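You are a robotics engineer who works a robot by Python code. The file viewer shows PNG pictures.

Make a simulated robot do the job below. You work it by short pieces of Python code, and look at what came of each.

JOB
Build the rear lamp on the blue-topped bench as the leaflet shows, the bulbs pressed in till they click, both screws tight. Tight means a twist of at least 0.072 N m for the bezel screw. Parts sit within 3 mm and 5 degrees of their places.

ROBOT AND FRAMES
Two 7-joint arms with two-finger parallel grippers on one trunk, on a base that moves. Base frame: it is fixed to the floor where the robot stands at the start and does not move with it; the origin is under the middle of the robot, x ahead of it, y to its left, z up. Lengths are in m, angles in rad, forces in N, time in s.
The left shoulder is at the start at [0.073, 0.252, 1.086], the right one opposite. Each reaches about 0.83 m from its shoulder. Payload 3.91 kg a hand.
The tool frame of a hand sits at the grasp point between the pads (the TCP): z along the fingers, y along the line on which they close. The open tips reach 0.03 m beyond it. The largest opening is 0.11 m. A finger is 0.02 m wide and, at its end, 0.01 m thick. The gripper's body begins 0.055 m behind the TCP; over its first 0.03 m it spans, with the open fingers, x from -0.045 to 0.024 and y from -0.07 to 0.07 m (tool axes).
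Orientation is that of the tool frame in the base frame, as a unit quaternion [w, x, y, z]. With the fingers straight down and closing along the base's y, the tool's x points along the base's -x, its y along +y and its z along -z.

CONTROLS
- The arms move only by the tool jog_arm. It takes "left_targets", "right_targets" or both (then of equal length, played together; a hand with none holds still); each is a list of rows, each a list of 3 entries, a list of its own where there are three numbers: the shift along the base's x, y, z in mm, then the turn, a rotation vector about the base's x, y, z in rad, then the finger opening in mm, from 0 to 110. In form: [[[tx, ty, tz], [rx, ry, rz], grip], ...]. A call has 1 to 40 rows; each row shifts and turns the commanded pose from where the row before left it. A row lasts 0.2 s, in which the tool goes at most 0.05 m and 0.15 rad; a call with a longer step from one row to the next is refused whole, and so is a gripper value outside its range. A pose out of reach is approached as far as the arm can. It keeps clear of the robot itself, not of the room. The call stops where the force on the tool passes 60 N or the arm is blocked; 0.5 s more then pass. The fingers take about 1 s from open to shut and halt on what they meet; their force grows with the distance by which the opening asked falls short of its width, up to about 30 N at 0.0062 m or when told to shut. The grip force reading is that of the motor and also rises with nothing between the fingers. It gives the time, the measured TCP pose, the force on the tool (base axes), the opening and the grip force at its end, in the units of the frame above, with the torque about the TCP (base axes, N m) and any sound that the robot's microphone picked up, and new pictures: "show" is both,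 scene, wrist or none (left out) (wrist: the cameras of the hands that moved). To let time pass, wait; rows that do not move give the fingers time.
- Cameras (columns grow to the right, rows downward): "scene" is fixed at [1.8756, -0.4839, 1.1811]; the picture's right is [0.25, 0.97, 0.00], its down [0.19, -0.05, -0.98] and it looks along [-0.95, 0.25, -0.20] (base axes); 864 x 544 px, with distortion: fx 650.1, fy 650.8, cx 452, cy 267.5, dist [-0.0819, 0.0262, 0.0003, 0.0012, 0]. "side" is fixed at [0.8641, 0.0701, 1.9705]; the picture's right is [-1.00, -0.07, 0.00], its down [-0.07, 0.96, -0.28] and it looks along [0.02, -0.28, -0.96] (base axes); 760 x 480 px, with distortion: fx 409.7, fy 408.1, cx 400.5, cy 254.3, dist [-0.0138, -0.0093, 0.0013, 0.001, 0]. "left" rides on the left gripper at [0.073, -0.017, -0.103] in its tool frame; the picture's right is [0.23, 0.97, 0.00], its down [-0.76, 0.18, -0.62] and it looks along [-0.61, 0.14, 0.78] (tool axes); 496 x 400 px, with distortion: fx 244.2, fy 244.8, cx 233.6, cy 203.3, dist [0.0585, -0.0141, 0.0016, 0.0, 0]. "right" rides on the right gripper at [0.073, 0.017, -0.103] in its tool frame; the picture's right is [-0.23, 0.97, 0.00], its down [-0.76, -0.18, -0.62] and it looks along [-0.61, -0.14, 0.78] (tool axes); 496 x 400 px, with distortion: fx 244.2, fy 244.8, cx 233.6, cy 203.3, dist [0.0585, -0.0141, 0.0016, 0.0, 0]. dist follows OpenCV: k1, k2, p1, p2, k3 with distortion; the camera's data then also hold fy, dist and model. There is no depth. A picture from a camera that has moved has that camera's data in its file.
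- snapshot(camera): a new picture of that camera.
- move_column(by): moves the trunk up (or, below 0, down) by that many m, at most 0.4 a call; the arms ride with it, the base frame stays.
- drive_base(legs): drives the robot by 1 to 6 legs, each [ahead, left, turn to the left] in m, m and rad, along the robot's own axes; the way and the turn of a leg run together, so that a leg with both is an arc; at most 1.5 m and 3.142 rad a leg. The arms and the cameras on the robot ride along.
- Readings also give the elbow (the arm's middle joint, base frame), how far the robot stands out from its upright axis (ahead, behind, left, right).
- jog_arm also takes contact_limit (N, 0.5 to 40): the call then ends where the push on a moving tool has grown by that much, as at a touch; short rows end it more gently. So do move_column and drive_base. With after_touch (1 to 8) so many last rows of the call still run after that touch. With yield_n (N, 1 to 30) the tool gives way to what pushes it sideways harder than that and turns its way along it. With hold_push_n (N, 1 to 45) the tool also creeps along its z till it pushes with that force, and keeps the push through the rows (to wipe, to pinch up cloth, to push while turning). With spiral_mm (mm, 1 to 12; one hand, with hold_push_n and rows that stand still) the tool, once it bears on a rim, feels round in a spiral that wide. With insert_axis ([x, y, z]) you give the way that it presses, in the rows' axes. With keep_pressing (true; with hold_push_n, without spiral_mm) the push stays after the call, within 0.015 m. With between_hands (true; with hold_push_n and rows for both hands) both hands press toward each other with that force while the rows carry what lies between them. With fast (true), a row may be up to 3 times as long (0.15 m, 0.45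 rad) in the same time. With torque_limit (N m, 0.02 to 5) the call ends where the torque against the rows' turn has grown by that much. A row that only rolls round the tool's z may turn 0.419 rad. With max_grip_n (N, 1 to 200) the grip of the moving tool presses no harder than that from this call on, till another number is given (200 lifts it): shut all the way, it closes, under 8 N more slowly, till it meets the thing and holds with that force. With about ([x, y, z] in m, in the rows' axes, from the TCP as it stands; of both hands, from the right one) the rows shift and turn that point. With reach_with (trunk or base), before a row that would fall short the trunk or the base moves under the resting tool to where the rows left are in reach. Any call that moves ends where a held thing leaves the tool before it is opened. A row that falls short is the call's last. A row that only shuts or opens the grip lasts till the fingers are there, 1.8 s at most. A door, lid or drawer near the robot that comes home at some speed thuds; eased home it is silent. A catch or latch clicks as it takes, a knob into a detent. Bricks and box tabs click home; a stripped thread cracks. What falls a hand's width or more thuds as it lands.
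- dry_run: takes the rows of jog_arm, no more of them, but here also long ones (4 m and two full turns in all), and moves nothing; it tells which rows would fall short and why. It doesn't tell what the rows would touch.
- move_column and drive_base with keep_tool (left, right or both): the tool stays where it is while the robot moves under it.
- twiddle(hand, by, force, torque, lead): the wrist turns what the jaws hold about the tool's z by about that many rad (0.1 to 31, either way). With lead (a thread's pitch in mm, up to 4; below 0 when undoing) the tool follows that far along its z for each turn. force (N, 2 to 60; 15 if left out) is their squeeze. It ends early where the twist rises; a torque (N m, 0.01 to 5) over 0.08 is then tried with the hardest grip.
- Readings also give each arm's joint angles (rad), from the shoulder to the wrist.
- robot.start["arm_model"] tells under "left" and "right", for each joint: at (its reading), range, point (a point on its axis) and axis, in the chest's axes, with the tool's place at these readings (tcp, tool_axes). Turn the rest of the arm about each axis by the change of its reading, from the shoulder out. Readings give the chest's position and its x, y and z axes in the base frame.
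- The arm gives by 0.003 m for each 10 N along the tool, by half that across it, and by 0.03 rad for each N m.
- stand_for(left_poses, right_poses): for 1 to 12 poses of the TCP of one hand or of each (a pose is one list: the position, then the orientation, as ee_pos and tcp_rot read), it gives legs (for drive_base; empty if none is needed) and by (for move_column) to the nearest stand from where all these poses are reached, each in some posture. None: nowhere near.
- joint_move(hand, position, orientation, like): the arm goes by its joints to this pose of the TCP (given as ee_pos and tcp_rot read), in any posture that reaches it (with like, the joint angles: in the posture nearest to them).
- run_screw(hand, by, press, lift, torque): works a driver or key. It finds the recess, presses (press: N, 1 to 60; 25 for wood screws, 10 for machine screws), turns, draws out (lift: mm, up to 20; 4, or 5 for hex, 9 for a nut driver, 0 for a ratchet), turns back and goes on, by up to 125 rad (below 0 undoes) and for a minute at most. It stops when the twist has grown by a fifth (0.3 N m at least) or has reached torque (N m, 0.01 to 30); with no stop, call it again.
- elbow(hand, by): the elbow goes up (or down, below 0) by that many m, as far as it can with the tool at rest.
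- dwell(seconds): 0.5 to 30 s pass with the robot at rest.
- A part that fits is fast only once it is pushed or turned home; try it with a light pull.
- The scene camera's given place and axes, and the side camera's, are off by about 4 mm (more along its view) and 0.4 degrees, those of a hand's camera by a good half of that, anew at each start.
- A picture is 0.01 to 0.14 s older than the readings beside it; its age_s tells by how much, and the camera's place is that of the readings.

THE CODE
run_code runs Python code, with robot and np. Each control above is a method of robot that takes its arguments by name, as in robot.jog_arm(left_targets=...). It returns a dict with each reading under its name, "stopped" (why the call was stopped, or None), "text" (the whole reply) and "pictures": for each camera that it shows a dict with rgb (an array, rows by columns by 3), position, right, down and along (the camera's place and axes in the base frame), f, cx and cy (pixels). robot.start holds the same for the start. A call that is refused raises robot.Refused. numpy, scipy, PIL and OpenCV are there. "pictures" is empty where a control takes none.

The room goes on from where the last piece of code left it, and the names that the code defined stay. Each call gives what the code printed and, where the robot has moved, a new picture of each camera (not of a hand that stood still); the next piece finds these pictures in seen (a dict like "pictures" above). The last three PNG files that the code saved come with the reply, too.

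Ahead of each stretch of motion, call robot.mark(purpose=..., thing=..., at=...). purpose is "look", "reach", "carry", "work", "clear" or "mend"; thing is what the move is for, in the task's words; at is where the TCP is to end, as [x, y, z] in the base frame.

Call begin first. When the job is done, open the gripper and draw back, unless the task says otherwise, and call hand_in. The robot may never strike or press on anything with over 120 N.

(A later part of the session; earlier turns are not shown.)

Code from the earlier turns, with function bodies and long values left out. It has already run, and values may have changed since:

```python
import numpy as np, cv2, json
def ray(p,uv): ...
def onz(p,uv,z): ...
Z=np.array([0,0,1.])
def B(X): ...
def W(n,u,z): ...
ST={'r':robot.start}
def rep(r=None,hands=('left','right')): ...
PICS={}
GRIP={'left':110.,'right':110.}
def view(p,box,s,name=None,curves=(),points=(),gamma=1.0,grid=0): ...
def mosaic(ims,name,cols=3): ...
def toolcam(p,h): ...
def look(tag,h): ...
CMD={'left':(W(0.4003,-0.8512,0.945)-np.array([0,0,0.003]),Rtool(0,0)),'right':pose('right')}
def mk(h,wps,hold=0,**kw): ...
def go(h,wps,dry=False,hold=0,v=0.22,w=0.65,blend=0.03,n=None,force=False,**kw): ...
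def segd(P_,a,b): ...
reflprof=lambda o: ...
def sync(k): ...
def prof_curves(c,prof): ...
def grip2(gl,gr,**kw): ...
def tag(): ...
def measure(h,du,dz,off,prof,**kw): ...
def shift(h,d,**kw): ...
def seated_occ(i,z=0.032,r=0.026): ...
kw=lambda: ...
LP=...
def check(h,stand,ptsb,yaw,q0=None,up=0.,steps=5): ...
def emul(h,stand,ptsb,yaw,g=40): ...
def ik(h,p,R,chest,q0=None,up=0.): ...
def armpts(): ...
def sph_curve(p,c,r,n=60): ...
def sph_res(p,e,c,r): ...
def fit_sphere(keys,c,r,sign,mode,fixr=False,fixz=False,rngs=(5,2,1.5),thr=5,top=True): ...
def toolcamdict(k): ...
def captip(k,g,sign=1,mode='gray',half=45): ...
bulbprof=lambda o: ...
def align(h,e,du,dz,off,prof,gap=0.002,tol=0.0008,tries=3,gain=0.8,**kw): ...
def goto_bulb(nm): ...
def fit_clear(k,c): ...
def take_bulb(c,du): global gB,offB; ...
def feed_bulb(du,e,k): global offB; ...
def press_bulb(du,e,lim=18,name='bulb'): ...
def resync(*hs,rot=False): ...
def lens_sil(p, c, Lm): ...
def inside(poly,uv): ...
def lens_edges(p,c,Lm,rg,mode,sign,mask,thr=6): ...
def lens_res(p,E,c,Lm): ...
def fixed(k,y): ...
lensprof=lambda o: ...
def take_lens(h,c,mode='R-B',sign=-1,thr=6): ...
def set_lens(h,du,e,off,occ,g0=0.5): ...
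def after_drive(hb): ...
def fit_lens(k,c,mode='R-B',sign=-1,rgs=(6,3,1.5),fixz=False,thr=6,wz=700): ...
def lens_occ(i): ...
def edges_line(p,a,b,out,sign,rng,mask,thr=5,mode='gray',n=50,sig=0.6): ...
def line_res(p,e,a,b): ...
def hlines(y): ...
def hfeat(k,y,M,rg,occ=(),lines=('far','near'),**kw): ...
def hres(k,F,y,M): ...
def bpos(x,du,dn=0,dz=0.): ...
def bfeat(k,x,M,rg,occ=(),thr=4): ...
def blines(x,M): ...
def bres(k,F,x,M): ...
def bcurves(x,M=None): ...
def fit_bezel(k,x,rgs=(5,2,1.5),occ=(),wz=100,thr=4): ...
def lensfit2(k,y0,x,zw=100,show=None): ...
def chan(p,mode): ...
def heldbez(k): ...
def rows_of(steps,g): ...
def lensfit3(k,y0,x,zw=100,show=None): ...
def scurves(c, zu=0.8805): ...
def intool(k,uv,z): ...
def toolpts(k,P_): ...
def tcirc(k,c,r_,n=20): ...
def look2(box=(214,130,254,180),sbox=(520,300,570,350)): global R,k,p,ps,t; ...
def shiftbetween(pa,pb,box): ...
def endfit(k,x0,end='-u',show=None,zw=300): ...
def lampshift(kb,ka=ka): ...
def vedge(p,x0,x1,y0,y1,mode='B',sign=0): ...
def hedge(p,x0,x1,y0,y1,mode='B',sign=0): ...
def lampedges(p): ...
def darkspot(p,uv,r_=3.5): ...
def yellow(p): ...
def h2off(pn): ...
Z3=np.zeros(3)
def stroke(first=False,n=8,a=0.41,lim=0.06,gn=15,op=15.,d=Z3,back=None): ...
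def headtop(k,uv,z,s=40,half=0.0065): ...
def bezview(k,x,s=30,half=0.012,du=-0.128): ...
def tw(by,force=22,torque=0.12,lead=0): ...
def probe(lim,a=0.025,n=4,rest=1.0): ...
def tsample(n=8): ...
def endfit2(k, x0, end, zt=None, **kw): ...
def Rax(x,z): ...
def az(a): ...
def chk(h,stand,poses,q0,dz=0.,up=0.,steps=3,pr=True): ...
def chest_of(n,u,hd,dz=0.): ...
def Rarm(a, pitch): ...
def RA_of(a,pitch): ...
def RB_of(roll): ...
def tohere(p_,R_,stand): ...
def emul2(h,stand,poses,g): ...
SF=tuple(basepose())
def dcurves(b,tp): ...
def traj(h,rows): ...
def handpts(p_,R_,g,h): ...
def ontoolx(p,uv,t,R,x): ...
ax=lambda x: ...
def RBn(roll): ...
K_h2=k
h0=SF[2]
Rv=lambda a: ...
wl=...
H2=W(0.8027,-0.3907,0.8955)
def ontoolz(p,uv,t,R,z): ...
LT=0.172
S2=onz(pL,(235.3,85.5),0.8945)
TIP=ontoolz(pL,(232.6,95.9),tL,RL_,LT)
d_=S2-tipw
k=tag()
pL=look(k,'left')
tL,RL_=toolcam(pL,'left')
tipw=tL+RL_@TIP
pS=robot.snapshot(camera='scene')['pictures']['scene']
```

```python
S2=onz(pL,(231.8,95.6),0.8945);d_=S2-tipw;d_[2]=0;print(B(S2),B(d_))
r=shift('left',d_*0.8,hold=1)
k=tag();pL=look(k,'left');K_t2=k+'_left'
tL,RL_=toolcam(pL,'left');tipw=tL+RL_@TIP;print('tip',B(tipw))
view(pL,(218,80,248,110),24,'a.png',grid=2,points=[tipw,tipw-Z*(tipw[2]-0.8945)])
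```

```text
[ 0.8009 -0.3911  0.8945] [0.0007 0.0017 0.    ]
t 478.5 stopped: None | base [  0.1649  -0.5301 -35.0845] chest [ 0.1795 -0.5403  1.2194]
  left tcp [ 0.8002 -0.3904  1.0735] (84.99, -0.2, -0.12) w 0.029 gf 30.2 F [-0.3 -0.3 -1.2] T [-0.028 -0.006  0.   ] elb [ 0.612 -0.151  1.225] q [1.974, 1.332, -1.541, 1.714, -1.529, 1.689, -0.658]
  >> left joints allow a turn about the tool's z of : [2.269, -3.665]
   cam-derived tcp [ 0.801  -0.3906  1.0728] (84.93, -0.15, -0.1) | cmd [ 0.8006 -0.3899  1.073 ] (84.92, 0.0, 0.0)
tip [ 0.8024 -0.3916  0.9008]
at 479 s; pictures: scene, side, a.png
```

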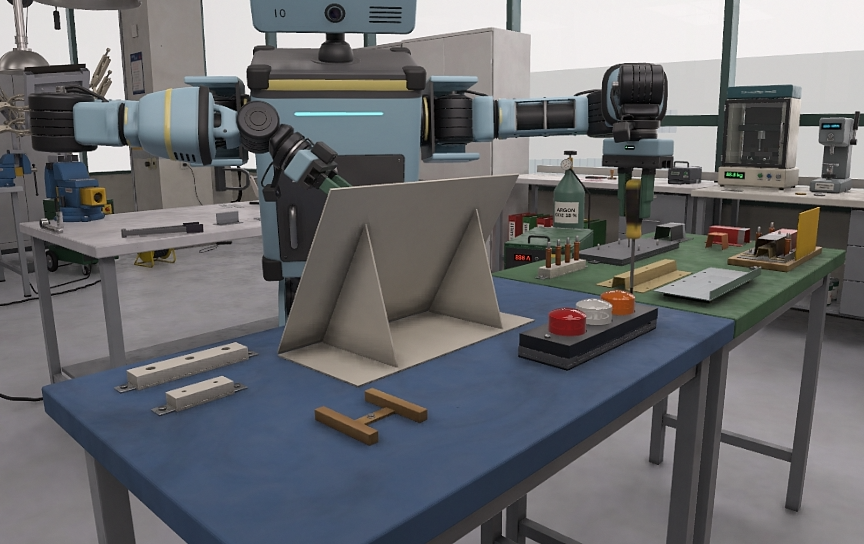

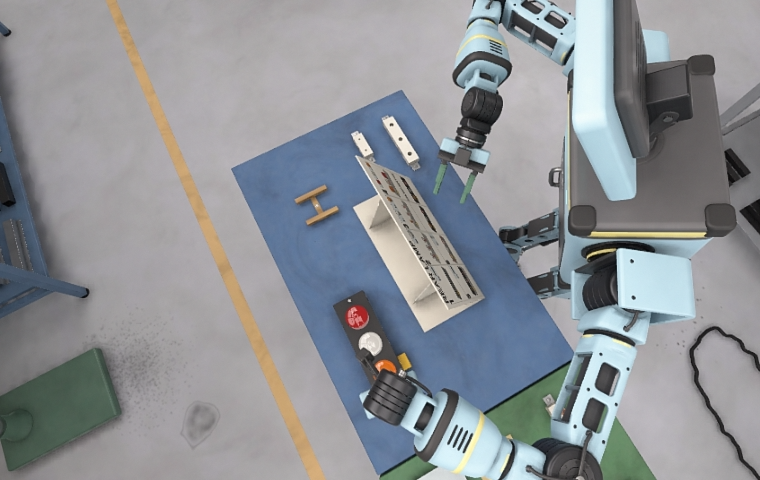

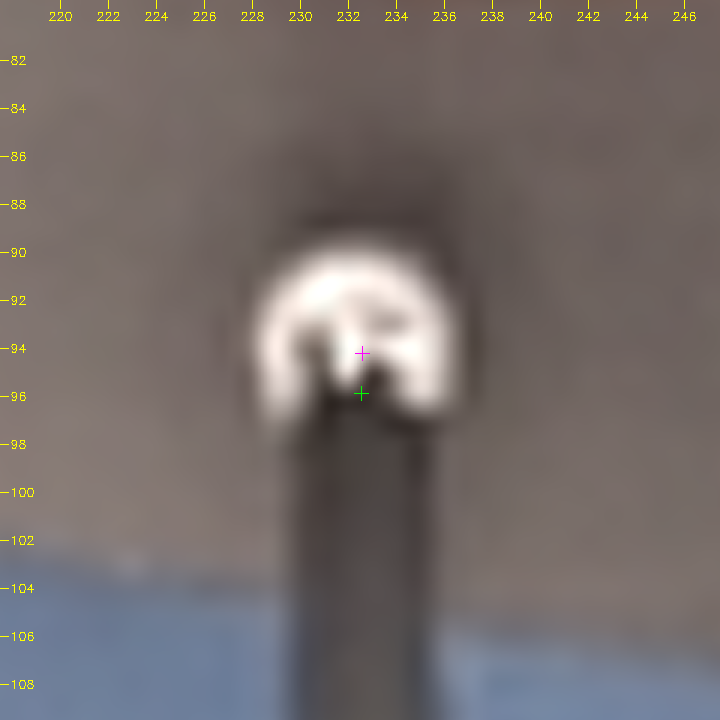

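```python
robot.mark(purpose='work',thing='screw at the amber end (tighten with the screwdriver)',at=[float(v) for v in tL-Z*0.011])
P_pre2=(tL.copy(),RL_.copy());pS_pre2=robot.snapshot(camera='scene')['pictures']['scene']
r=robot.run_screw(hand='left',by=40,press=10,lift=4,torque=0.12);print(r['text']);rep(r,('left',))
resync('left',rot=True)
k=tag();pL=look(k,'left');K_t3=k+'_left'
tL,RL_=toolcam(pL,'left');tipw=tL+RL_@TIP;print('tip',B(tipw))
view(pL,(208,70,258,120),14,'a.png',grid=5,points=[tipw])
pS=robot.snapshot(camera='scene')['pictures']['scene']
mosaic([view(pS_pre2,(505,270,675,380),5),view(pS,(505,270,675,380),5)],'b.png',cols=1)
```

```text
time: 534.0
left_ee_pos: [0.8837, 0.1093, 1.066]
left_tcp_rot: [0.001, -0.23, 0.973, 0.003]
left_wrist_force: [1.3, -0.4, -0.2]
left_torque: [0.02, 0.02, 0.02]
left_gripper_width: 0.0289
left_grip_force: 29.5
left_joint angles: [1.497, 1.295, -1.004, 1.709, -1.648, 1.794, -2.258]
left_elbow: [0.6005, 0.2054, 1.1902]
right_ee_pos: [0.7787, -0.3707, 1.0824]
right_tcp_rot: [0.354, -0.531, 0.724, 0.261]
right_wrist_force: [0.4, -0.3, 0.2]
right_torque: [0.0, 0.01, -0.06]
right_gripper_width: 0.0564
right_grip_force: 0.0
right_joint angles: [1.862, 0.73, -1.634, 2.361, -2.03, 0.684, -2.611]
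right_elbow: [0.7094, -0.8205, 1.2138]
trunk travel left (down, up): [-0.47, 0.044]
robot x, y, heading: [0.4261, -0.3559, -0.039]
stands out: [0.487, 0.28, 0.633, 0.516]
chest position: [0.4418, -0.3569, 1.222]
chest axes: [[0.9556, -0.0405, -0.2918], [0.0423, 0.9991, 0.0], [0.2915, -0.0123, 0.9565]]
turned: 6.685
t 534.0 stopped: None | base [  0.1649  -0.5301 -35.0845] chest [ 0.1776 -0.5395  1.222 ]
  left tcp [ 0.8017 -0.3875  1.066 ] (-6.25, 0.19, 0.31) w 0.0289 gf 29.5 F [ 0.9 -1.  -0.2] T [0.028 0.006 0.02 ] elb [ 0.616 -0.153  1.19 ] q [1.497, 1.295, -1.004, 1.709, -1.648, 1.794, -2.258]
  >> turned : 6.685
   cam-derived tcp [ 0.8015 -0.3888  1.0655] (-6.19, 0.06, 0.28) | cmd [ 0.8015 -0.3888  1.0655] (-6.19, 0.06, 0.28)
tip [ 0.8012 -0.3891  0.8935]
at 534 s; pictures: scene, left, side, a.png, b.png
```

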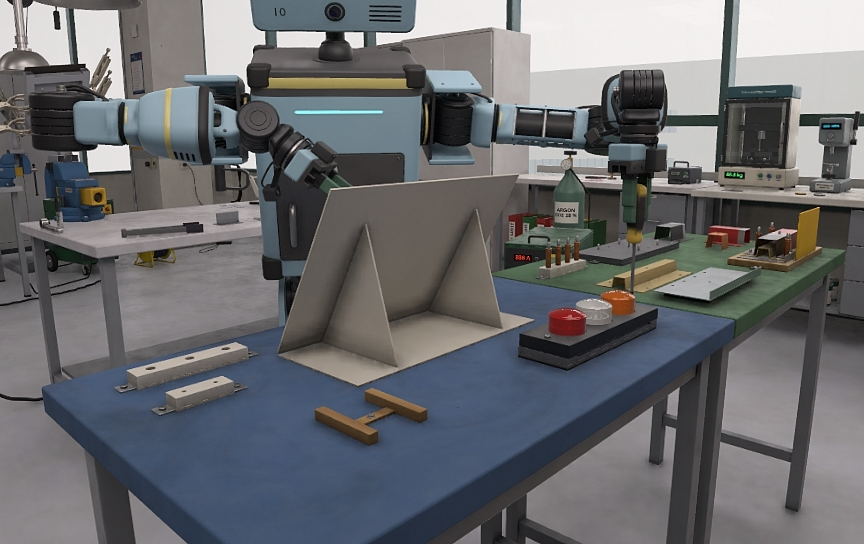

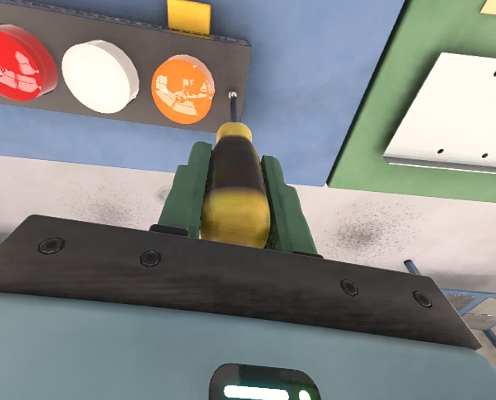

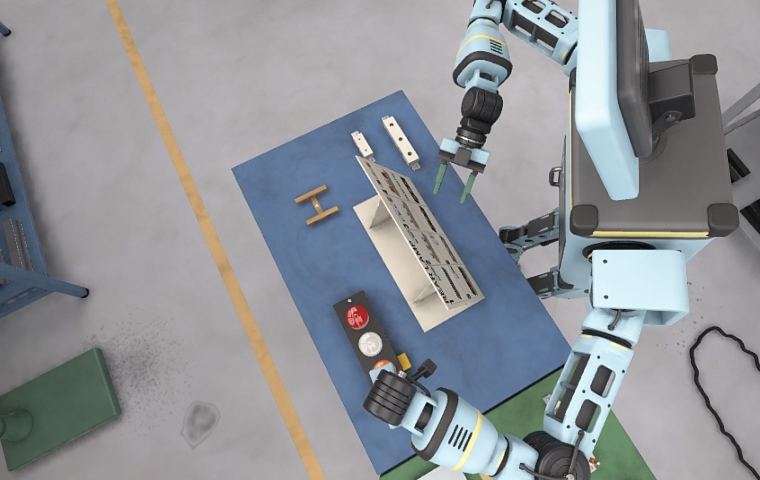

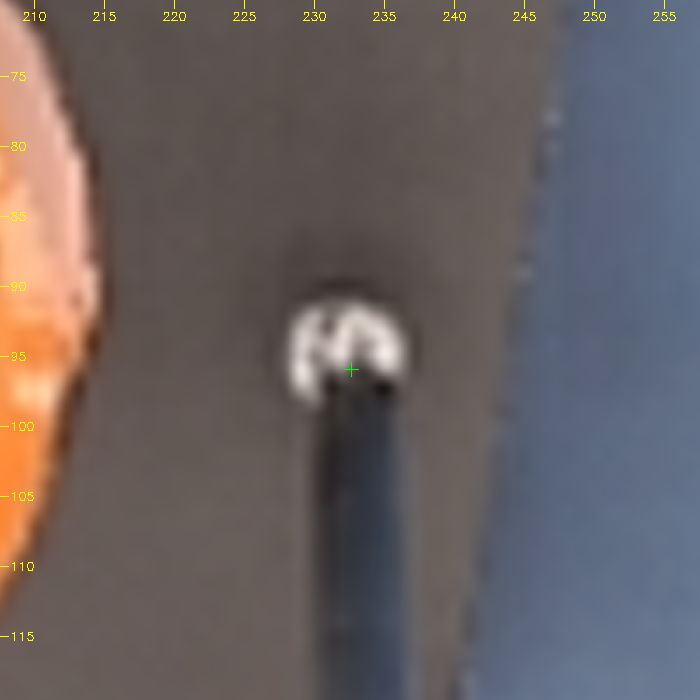

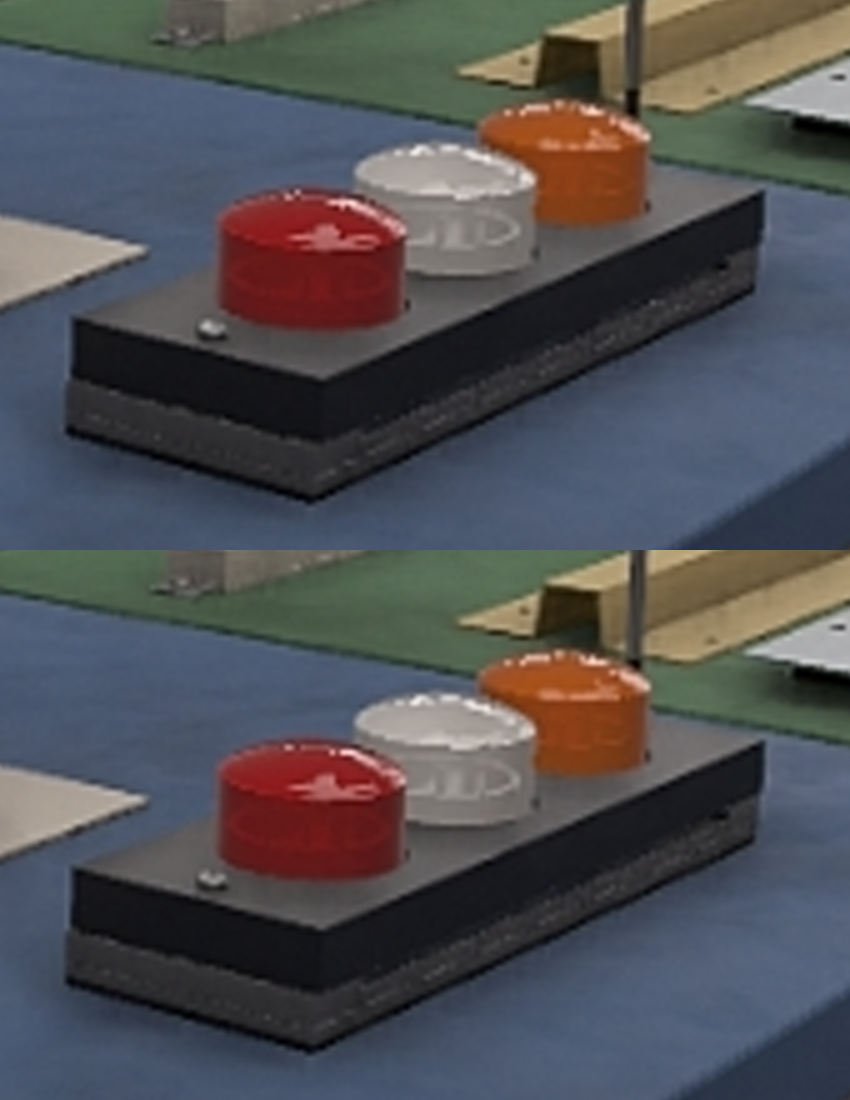

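```python
def rs(by=40,torque=0.12,press=10):
    global r,k,pL,tL,RL_,tipw,pS
    r=robot.run_screw(hand='left',by=by,press=press,lift=4,torque=torque)
    print([l for l in r['text'].split('\n') if not l.startswith(('right_','left_','chest','trunk','robot x','stands'))]);rep(r,('left',))
    resync('left',rot=True)
    k=tag();pL=look(k,'left')
    tL,RL_=toolcam(pL,'left');tipw=tL+RL_@TIP;print('tip',B(tipw))
    view(pL,(208,70,258,120),14,'a.png',grid=5,points=[tipw])
    pS=robot.snapshot(camera='scene')['pictures']['scene']
    mosaic([view(pS_pre2,(505,270,675,380),5),view(pS,(505,270,675,380),5)],'b.png',cols=1)
rs()
```

```text
['time: 581.8', 'turned: 13.666', 'stopped: the twist has grown']
t 581.8 stopped: the twist has grown | base [  0.165   -0.5302 -35.0845] chest [ 0.1783 -0.5397  1.2198]
  left tcp [ 0.8008 -0.3904  1.0598] (119.02, 0.36, -0.03) w 0.0289 gf 29.5 F [ 0.2 -0.5 -0.9] T [-0.019 -0.011  0.   ] elb [ 0.616 -0.158  1.164] q [1.302, 1.246, -0.749, 1.71, -1.714, 1.869, -0.077]
  >> turned : 13.666
   cam-derived tcp [ 0.8013 -0.3905  1.059 ] (119.03, 0.25, -0.13) | cmd [ 0.8013 -0.3905  1.059 ] (119.03, 0.25, -0.13)
tip [ 0.8025 -0.3895  0.887 ]
at 582 s; pictures: scene, left, side, a.png, b.png
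```

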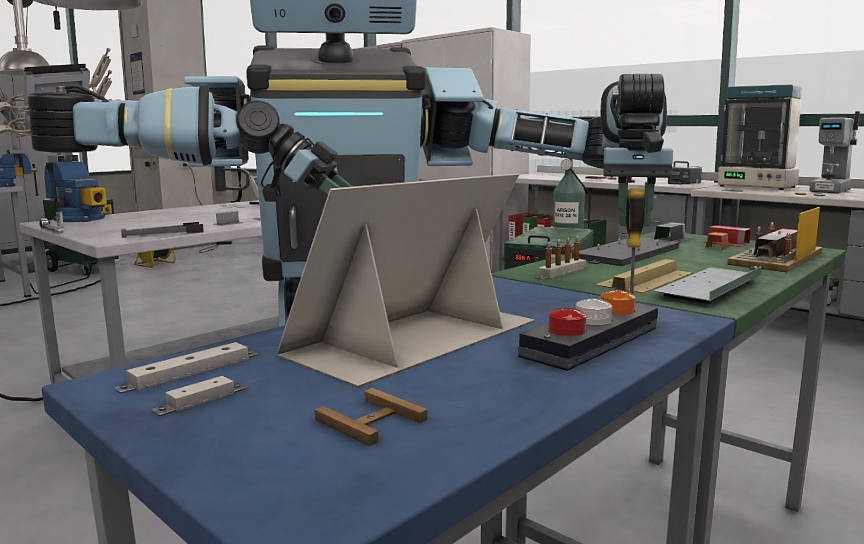

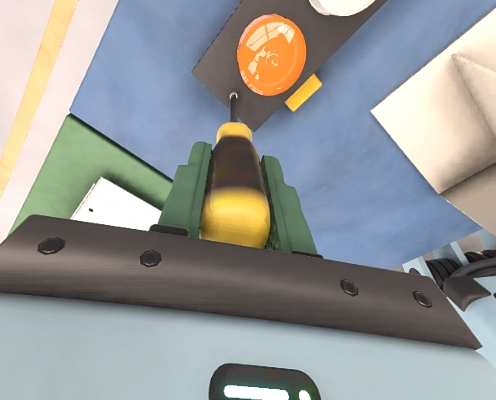

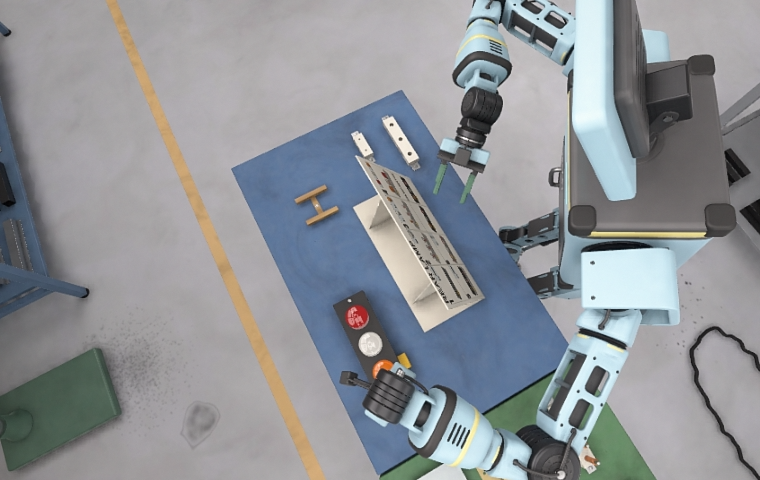

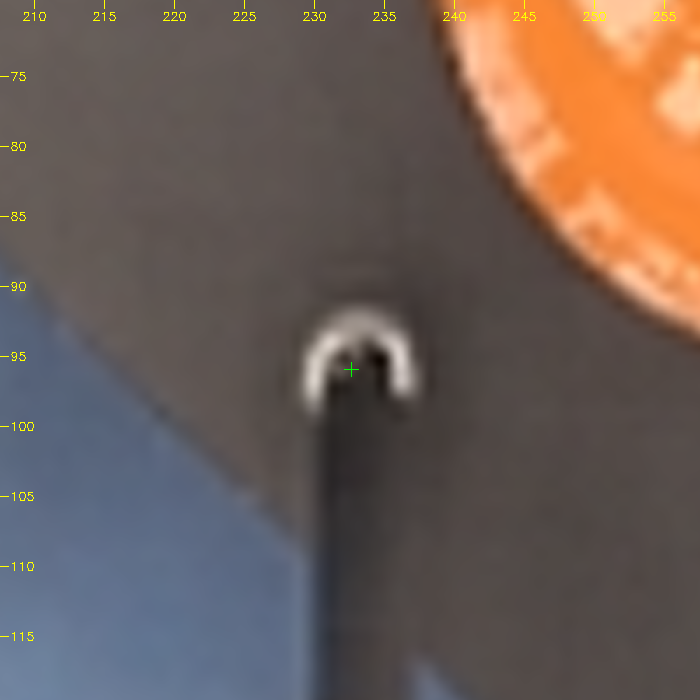

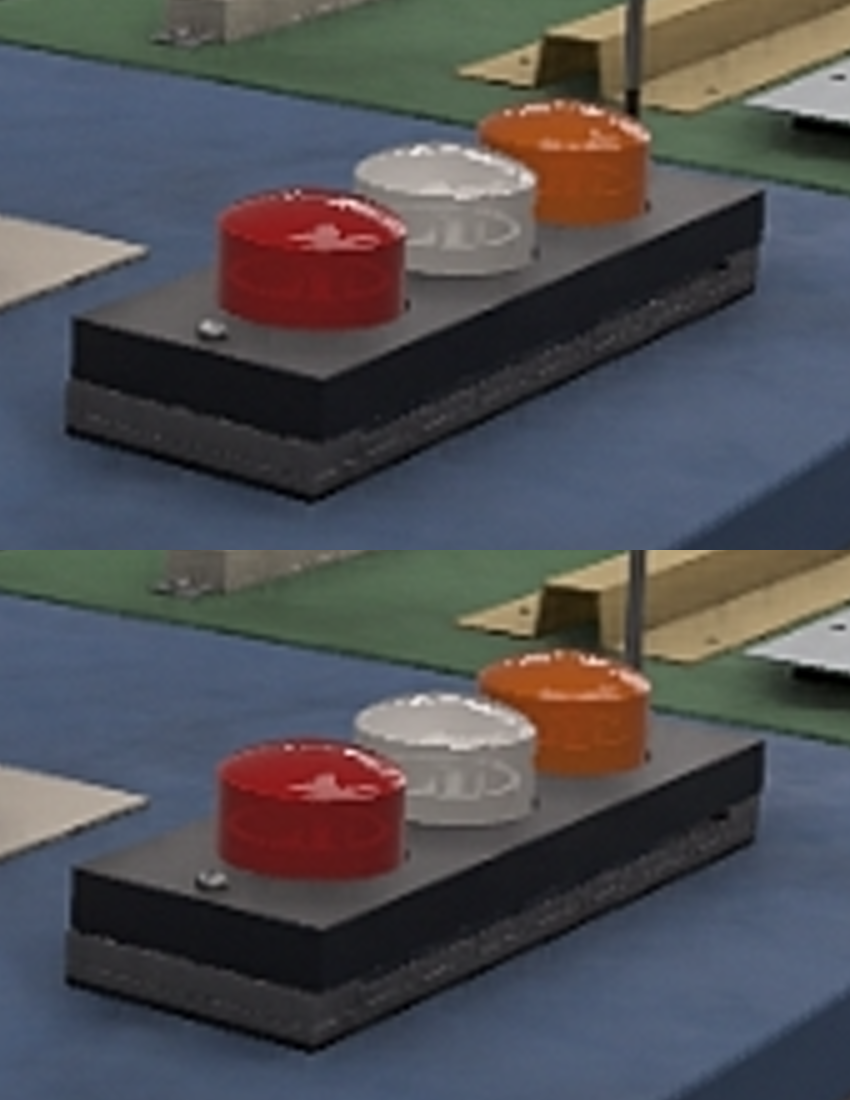

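```python
q7a=r['left_joint angles'][6]
rows=rows_of([(Z3,0)]*3+[(Z3,-0.03)]*8,0)
r=robot.jog_arm(left_targets=rows,hold_push_n=10,keep_pressing=True,torque_limit=0.13);rep(r,('left',))
print([l for l in r['text'].split('\n') if not l.startswith(('right_','left_','chest','trunk','robot x','stands'))])
print('rolled',r['left_joint angles'][6]-q7a)
tz=tsample(3)
```

```text
t 584.0 stopped: stopped in row 7 (left hand): the torque grew by the amount asked; the commanded pose is now the measured one | base [  0.165   -0.5302 -35.0845] chest [ 0.1786 -0.5397  1.2197]
  left tcp [ 0.8022 -0.3897  1.0591] (113.54, -0.06, 0.58) w 0.0289 gf 30.6 F [-2.  -0.6 -0.4] T [-0.119  0.148  0.02 ] elb [ 0.612 -0.159  1.166] q [1.3, 1.25, -0.745, 1.702, -1.702, 1.862, -0.183]
  >> left joints allow a turn about the tool's z of : [2.793, -3.142]
  >> stopped in row 7 (left hand) : the torque grew by the amount asked; the commanded pose is now the measured one
['time: 584.0', "left joints allow a turn about the tool's z of: [2.793, -3.142]", 'stopped in row 7 (left hand): the torque grew by the amount asked; the commanded pose is now the measured one']
rolled -0.106
left Tz [0.01, 0.05, 0.02] mean 0.027 | right Tz [-0.01, -0.03, -0.01] sd all 0.019 | Fz -0.84
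at 586 s; pictures: scene, left, side
```

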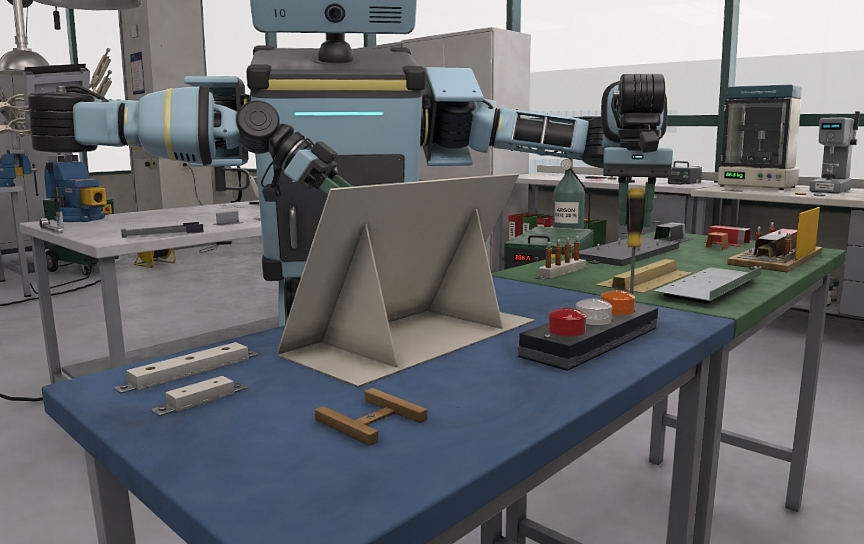

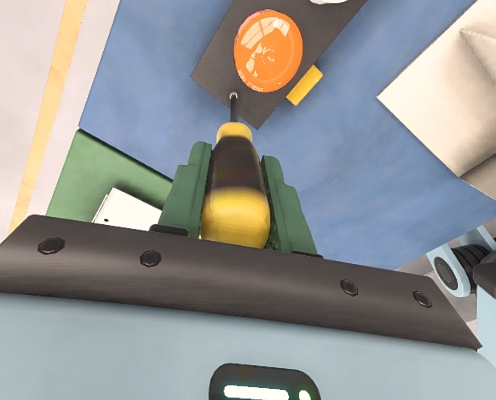

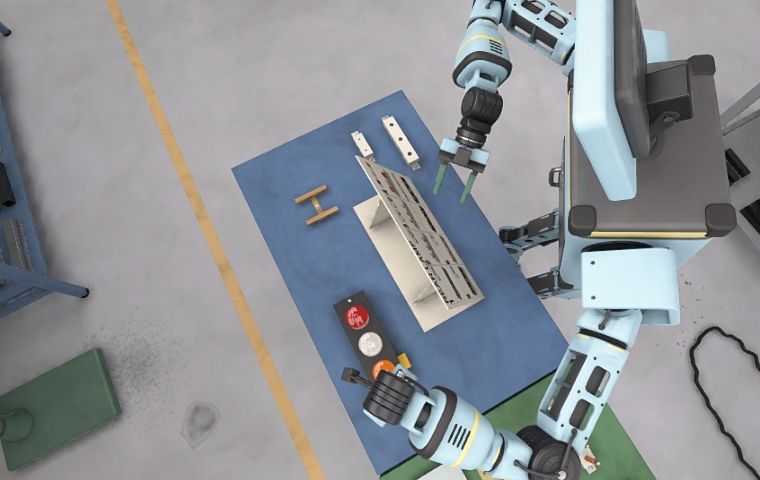

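```python
resync('left',rot=True)
q0=ST['r']['left_joint angles']
rl=mk('left',[(CMD['left'][0]+0.05*Z,Rv(112),None),(W(0.80,-0.52,1.125),Rv(100),None),(W(0.7985,-0.6457,1.115),Rv(90),None),(W(0.7985,-0.6457,1.09),Rv(90),None)])
d=robot.dry_run(left_targets=rl);print(d)
```

```text
{'stopped': None, 'text': 'every row is in reach', 'every row is in reach': '', 'pictures': {}}
at 586 s; pictures: scene, side
```

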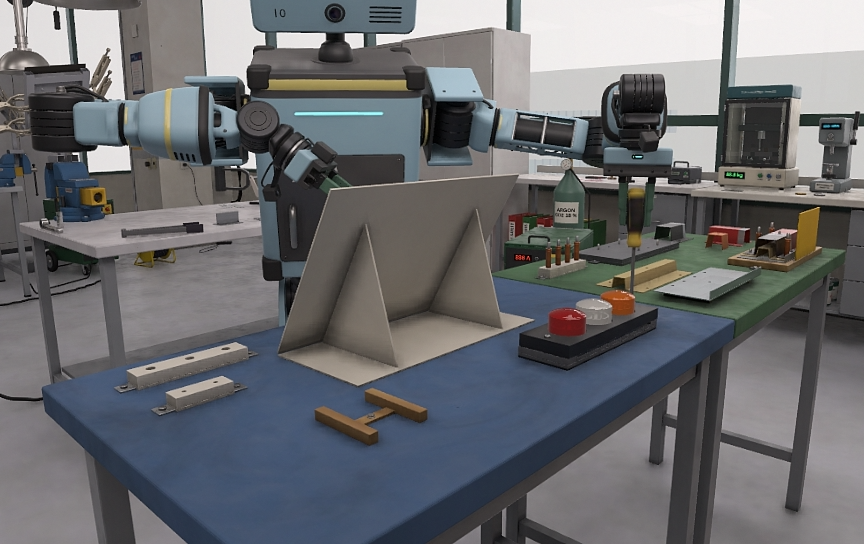

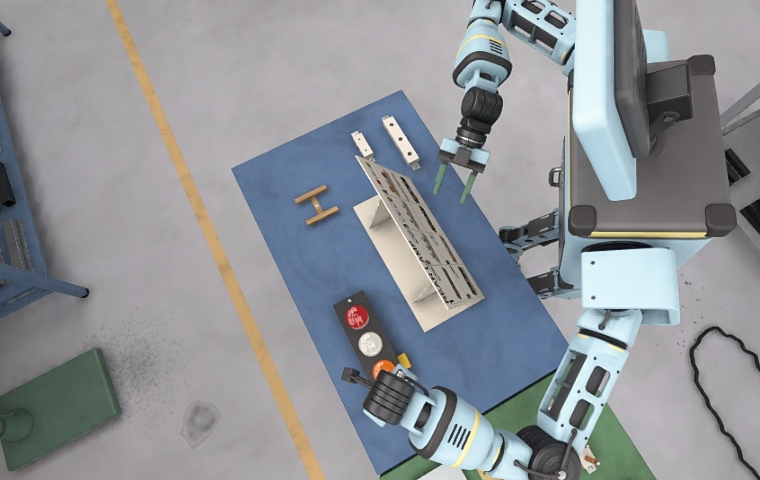

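```python
ch=chest_of(*SF,0.)
for name,P_ in(('h2',W(0.8013,-0.39,1.06)),('mid',W(0.80,-0.52,1.12)),('h1',W(0.7985,-0.6457,1.06))):
    for up in(0.05,0,-0.04,-0.08,-0.12):
        q,er,J=ik('left',P_,Rv(90),ch,q0,up);Jb=np.array([B(j) for j in J])
        print(name,up,'err %.3f'%er,'sh',Jb[1].round(3),'elb',Jb[3].round(3),'wr',Jb[5].round(3),'upper %.3f fore %.3f'%(segd(LP,Jb[1],Jb[3]),segd(LP,Jb[3],Jb[5])),'q',q.round(2))
print(B(np.array(ST['r']['left_elbow'])))
```

```text
h2 0.05 err 0.000 sh [ 0.343 -0.347  1.21 ] elb [ 0.606 -0.153  1.282] wr [ 0.801 -0.39   1.25 ] upper 0.300 fore 0.234 q [ 2.66  1.25 -2.42  1.73 -1.36  1.45 -0.6 ]
h2 0 err 0.000 sh [ 0.343 -0.347  1.21 ] elb [ 0.61  -0.148  1.232] wr [ 0.801 -0.39   1.25 ] upper 0.293 fore 0.231 q [ 2.13  1.33 -1.75  1.73 -1.5   1.62 -0.57]
h2 -0.04 err 0.000 sh [ 0.343 -0.347  1.21 ] elb [ 0.613 -0.152  1.192] wr [ 0.801 -0.39   1.25 ] upper 0.284 fore 0.227 q [ 1.6   1.31 -1.1   1.73 -1.62  1.77 -0.57]
h2 -0.08 err 0.000 sh [ 0.343 -0.347  1.21 ] elb [ 0.616 -0.164  1.152] wr [ 0.801 -0.39   1.25 ] upper 0.273 fore 0.221 q [ 1.24  1.22 -0.64  1.73 -1.74  1.91 -0.59]
h2 -0.12 err 0.001 sh [ 0.343 -0.347  1.21 ] elb [ 0.616 -0.175  1.125] wr [ 0.801 -0.389  1.249] upper 0.264 fore 0.215 q [ 1.11  1.14 -0.43  1.73 -1.82  2.01 -0.61]
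mid 0.05 err 0.000 sh [ 0.343 -0.347  1.21 ] elb [ 0.646 -0.252  1.313] wr [ 0.8  -0.52  1.31] upper 0.263 fore 0.233 q [ 2.44  0.93 -2.08  1.55 -1.25  1.53 -0.43]
mid 0 err 0.000 sh [ 0.343 -0.347  1.21 ] elb [ 0.658 -0.25   1.263] wr [ 0.8  -0.52  1.31] upper 0.245 fore 0.218 q [ 2.15  0.98 -1.66  1.55 -1.42  1.71 -0.39]
mid -0.04 err 0.000 sh [ 0.343 -0.347  1.21 ] elb [ 0.664 -0.257  1.223] wr [ 0.8  -0.52  1.31] upper 0.227 fore 0.203 q [ 1.91  0.97 -1.31  1.55 -1.56  1.86 -0.37]
mid -0.08 err 0.000 sh [ 0.343 -0.347  1.21 ] elb [ 0.667 -0.271  1.184] wr [ 0.8  -0.52  1.31] upper 0.205 fore 0.184 q [ 1.69  0.91 -0.97  1.55 -1.71  2.01 -0.39]
mid -0.12 err 0.002 sh [ 0.343 -0.347  1.21 ] elb [ 0.667 -0.271  1.18 ] wr [ 0.799 -0.518  1.308] upper 0.204 fore 0.182 q [ 1.67  0.91 -0.95  1.56 -1.72  2.01 -0.39]
h1 0.05 err 0.000 sh [ 0.343 -0.347  1.21 ] elb [ 0.669 -0.367  1.281] wr [ 0.799 -0.646  1.25 ] upper 0.190 fore 0.176 q [ 2.17  0.62 -1.95  1.3  -1.29  1.44 -0.34]
h1 0 err 0.000 sh [ 0.343 -0.347  1.21 ] elb [ 0.676 -0.363  1.231] wr [ 0.799 -0.646  1.25 ] upper 0.161 fore 0.149 q [ 1.96  0.65 -1.57  1.3  -1.53  1.63 -0.31]
h1 -0.04 err 0.000 sh [ 0.343 -0.347  1.21 ] elb [ 0.676 -0.369  1.191] wr [ 0.799 -0.646  1.25 ] upper 0.135 fore 0.125 q [ 1.79  0.63 -1.28  1.3  -1.71  1.78 -0.32]
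h1 -0.08 err 0.000 sh [ 0.343 -0.347  1.21 ] elb [ 0.67  -0.383  1.151] wr [ 0.799 -0.646  1.25 ] upper 0.106 fore 0.096 q [ 1.63  0.57 -0.98  1.3  -1.92  1.93 -0.36]
h1 -0.12 err 0.001 sh [ 0.343 -0.347  1.21 ] elb [ 0.664 -0.393  1.13 ] wr [ 0.798 -0.645  1.249] upper 0.090 fore 0.079 q [ 1.55  0.52 -0.82  1.3  -2.05  2.01 -0.4 ]
[ 0.6124 -0.1586  1.1655]
at 586 s; pictures: none, as the robot has not moved
```

```python
robot.mark(purpose='reach',thing='screw at the red end (with the screwdriver)',at=[float(v) for v in W(0.7975,-0.6457,1.09)])
c0=CMD['left'][0]
r=go('left',[(c0+0.02*Z,None,None),(c0+0.06*Z,Rv(110),None),(W(0.80,-0.52,1.125),Rv(100),None),(W(0.7975,-0.6457,1.12),Rv(90),None),(W(0.7975,-0.6457,1.092),Rv(90),None)],v=0.16,blend=0.015,hold=2)
k=tag();pL=look(k,'left');K_t4=k+'_left'
tL,RL_=toolcam(pL,'left');tipw=tL+RL_@TIP;print('tip',B(tipw))
pS=robot.snapshot(camera='scene')['pictures']['scene']
view(pL,(213,72,253,112),20,'a.png',grid=2,points=[tipw,tipw-Z*(tipw[2]-0.8915)])
view(pS,(525,295,575,345),16,'b.png',grid=5)
```

```text
t 588.6 stopped: None | base [  0.1649  -0.5301 -35.0845] chest [ 0.1784 -0.5399  1.2195]
  left tcp [ 0.7995 -0.644   1.0939] (89.92, 0.01, -0.26) w 0.0289 gf 30.3 F [ 0.6  0.1 -1.4] T [-0.014  0.033 -0.02 ] elb [ 0.673 -0.369  1.225] q [1.887, 0.639, -1.372, 1.271, -1.627, 1.768, -0.33]
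  >> left_mean force : [0.09, 0.09, -1.17]
  >> right_mean force : [0.03, 0.33, 0.13]
  >> left joints allow a turn about the tool's z of : [2.618, -3.316]
   cam-derived tcp [ 0.7997 -0.6448  1.0919] (89.92, -0.14, -0.25) | cmd [ 0.7975 -0.6457  1.092 ] (90.0, 0.0, 0.0)
tip [ 0.8016 -0.6457  0.9199]
at 589 s; pictures: scene, left, side, a.png, b.png
```

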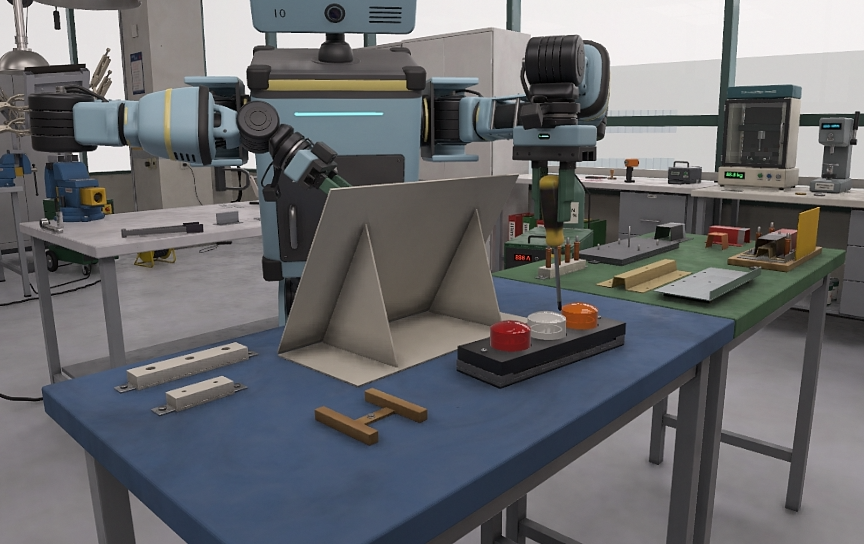

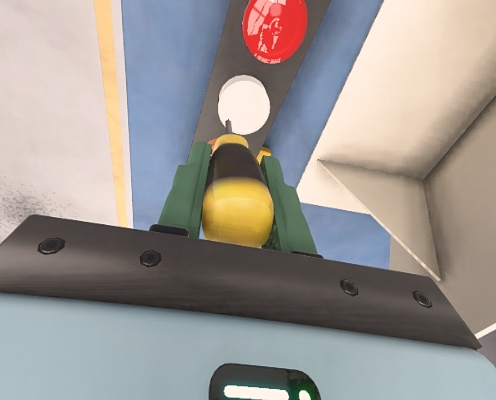

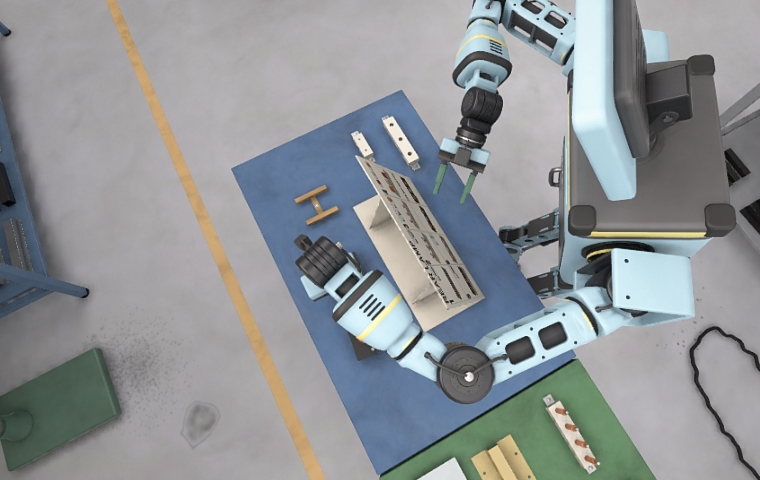

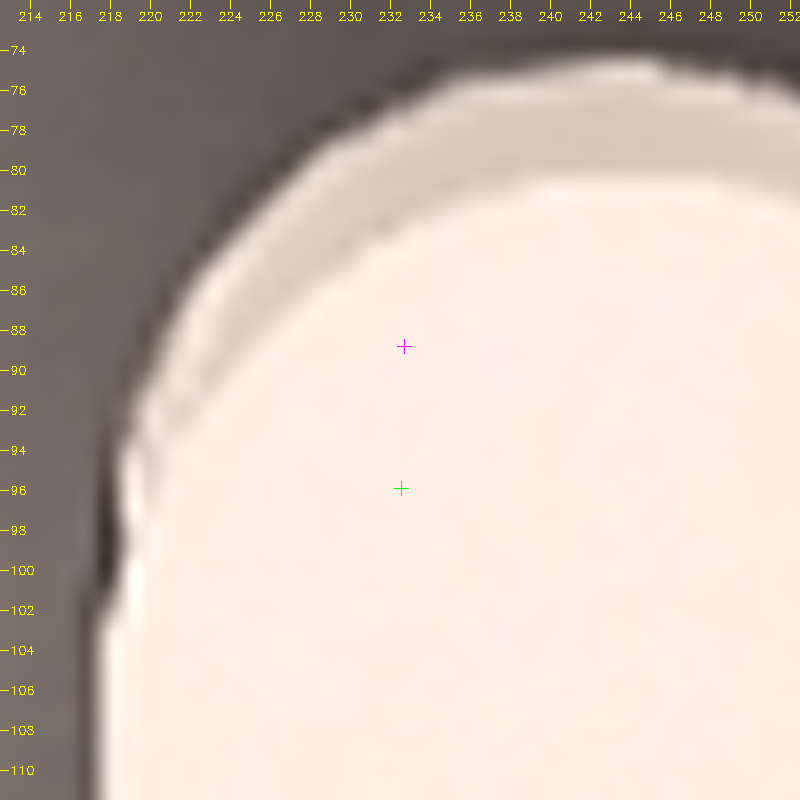

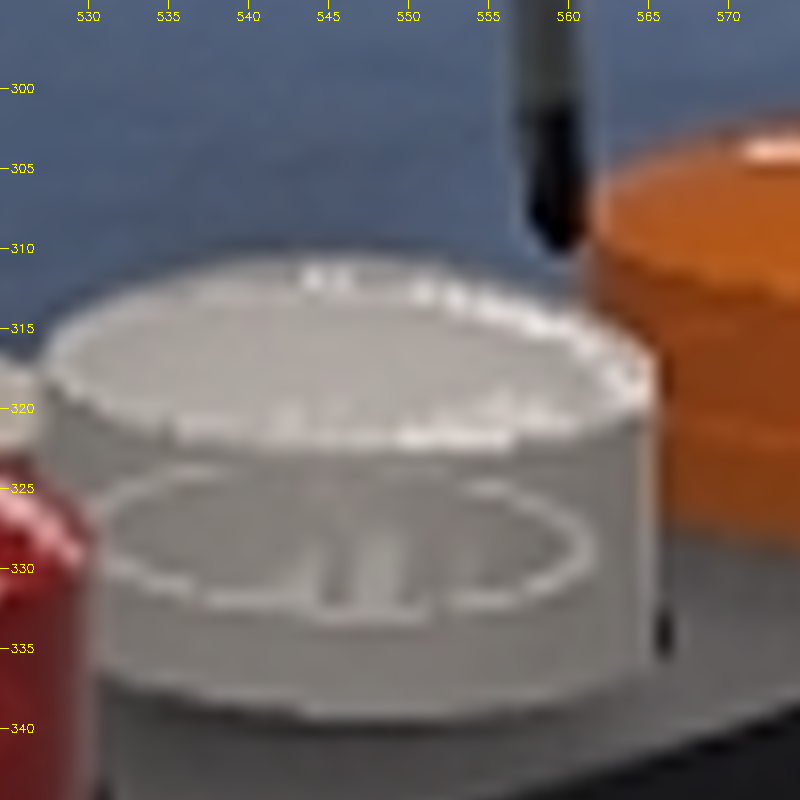

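```python
print(r['text'])
pD=robot.snapshot(camera='side')['pictures']['side']
mosaic([view(pS_pre2,(440,270,675,400),5),view(pS,(440,270,675,400),5)],'a.png',cols=1)
view(pL,(130,0,360,260),4,'b.png',grid=10,curves=[tL+np.linspace(0,0.17,18)[:,None]*RL_[:,2]])
view(pS,(500,130,620,330),5,'c.png',grid=10,curves=[tL+np.linspace(-0.05,0.17,23)[:,None]*RL_[:,2]])
```

```text
time: 588.6
left_ee_pos: [1.021, -0.1073, 1.0939]
left_tcp_rot: [-0.002, 0.878, -0.479, 0.001]
left_wrist_force: [0.5, 0.4, -1.4]
left_mean force: [0.09, 0.09, -1.17]
left_torque: [-0.03, 0.02, -0.02]
left_gripper_width: 0.0289
left_grip_force: 30.3
left_joint angles: [1.887, 0.639, -1.372, 1.271, -1.627, 1.768, -0.33]
left_elbow: [0.7659, 0.0549, 1.2254]
right_ee_pos: [0.7787, -0.3708, 1.0821]
right_tcp_rot: [0.355, -0.531, 0.725, 0.261]
right_wrist_force: [0.8, -0.1, 0.3]
right_mean force: [0.03, 0.33, 0.13]
right_torque: [0.02, 0.02, 0.01]
right_gripper_width: 0.0564
right_grip_force: 0.1
right_joint angles: [1.873, 0.73, -1.627, 2.367, -2.025, 0.689, -2.608]
right_elbow: [0.7096, -0.8192, 1.2126]
left joints allow a turn about the tool's z of: [2.618, -3.316]
trunk travel left (down, up): [-0.469, 0.045]
robot x, y, heading: [0.4261, -0.3559, -0.039]
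stands out: [0.666, 0.28, 0.5, 0.516]
chest position: [0.4427, -0.3568, 1.2195]
chest axes: [[0.9532, -0.0404, -0.2995], [0.0424, 0.9991, 0.0001], [0.2993, -0.0128, 0.9541]]
at 589 s; pictures: a.png, b.png, c.png
```

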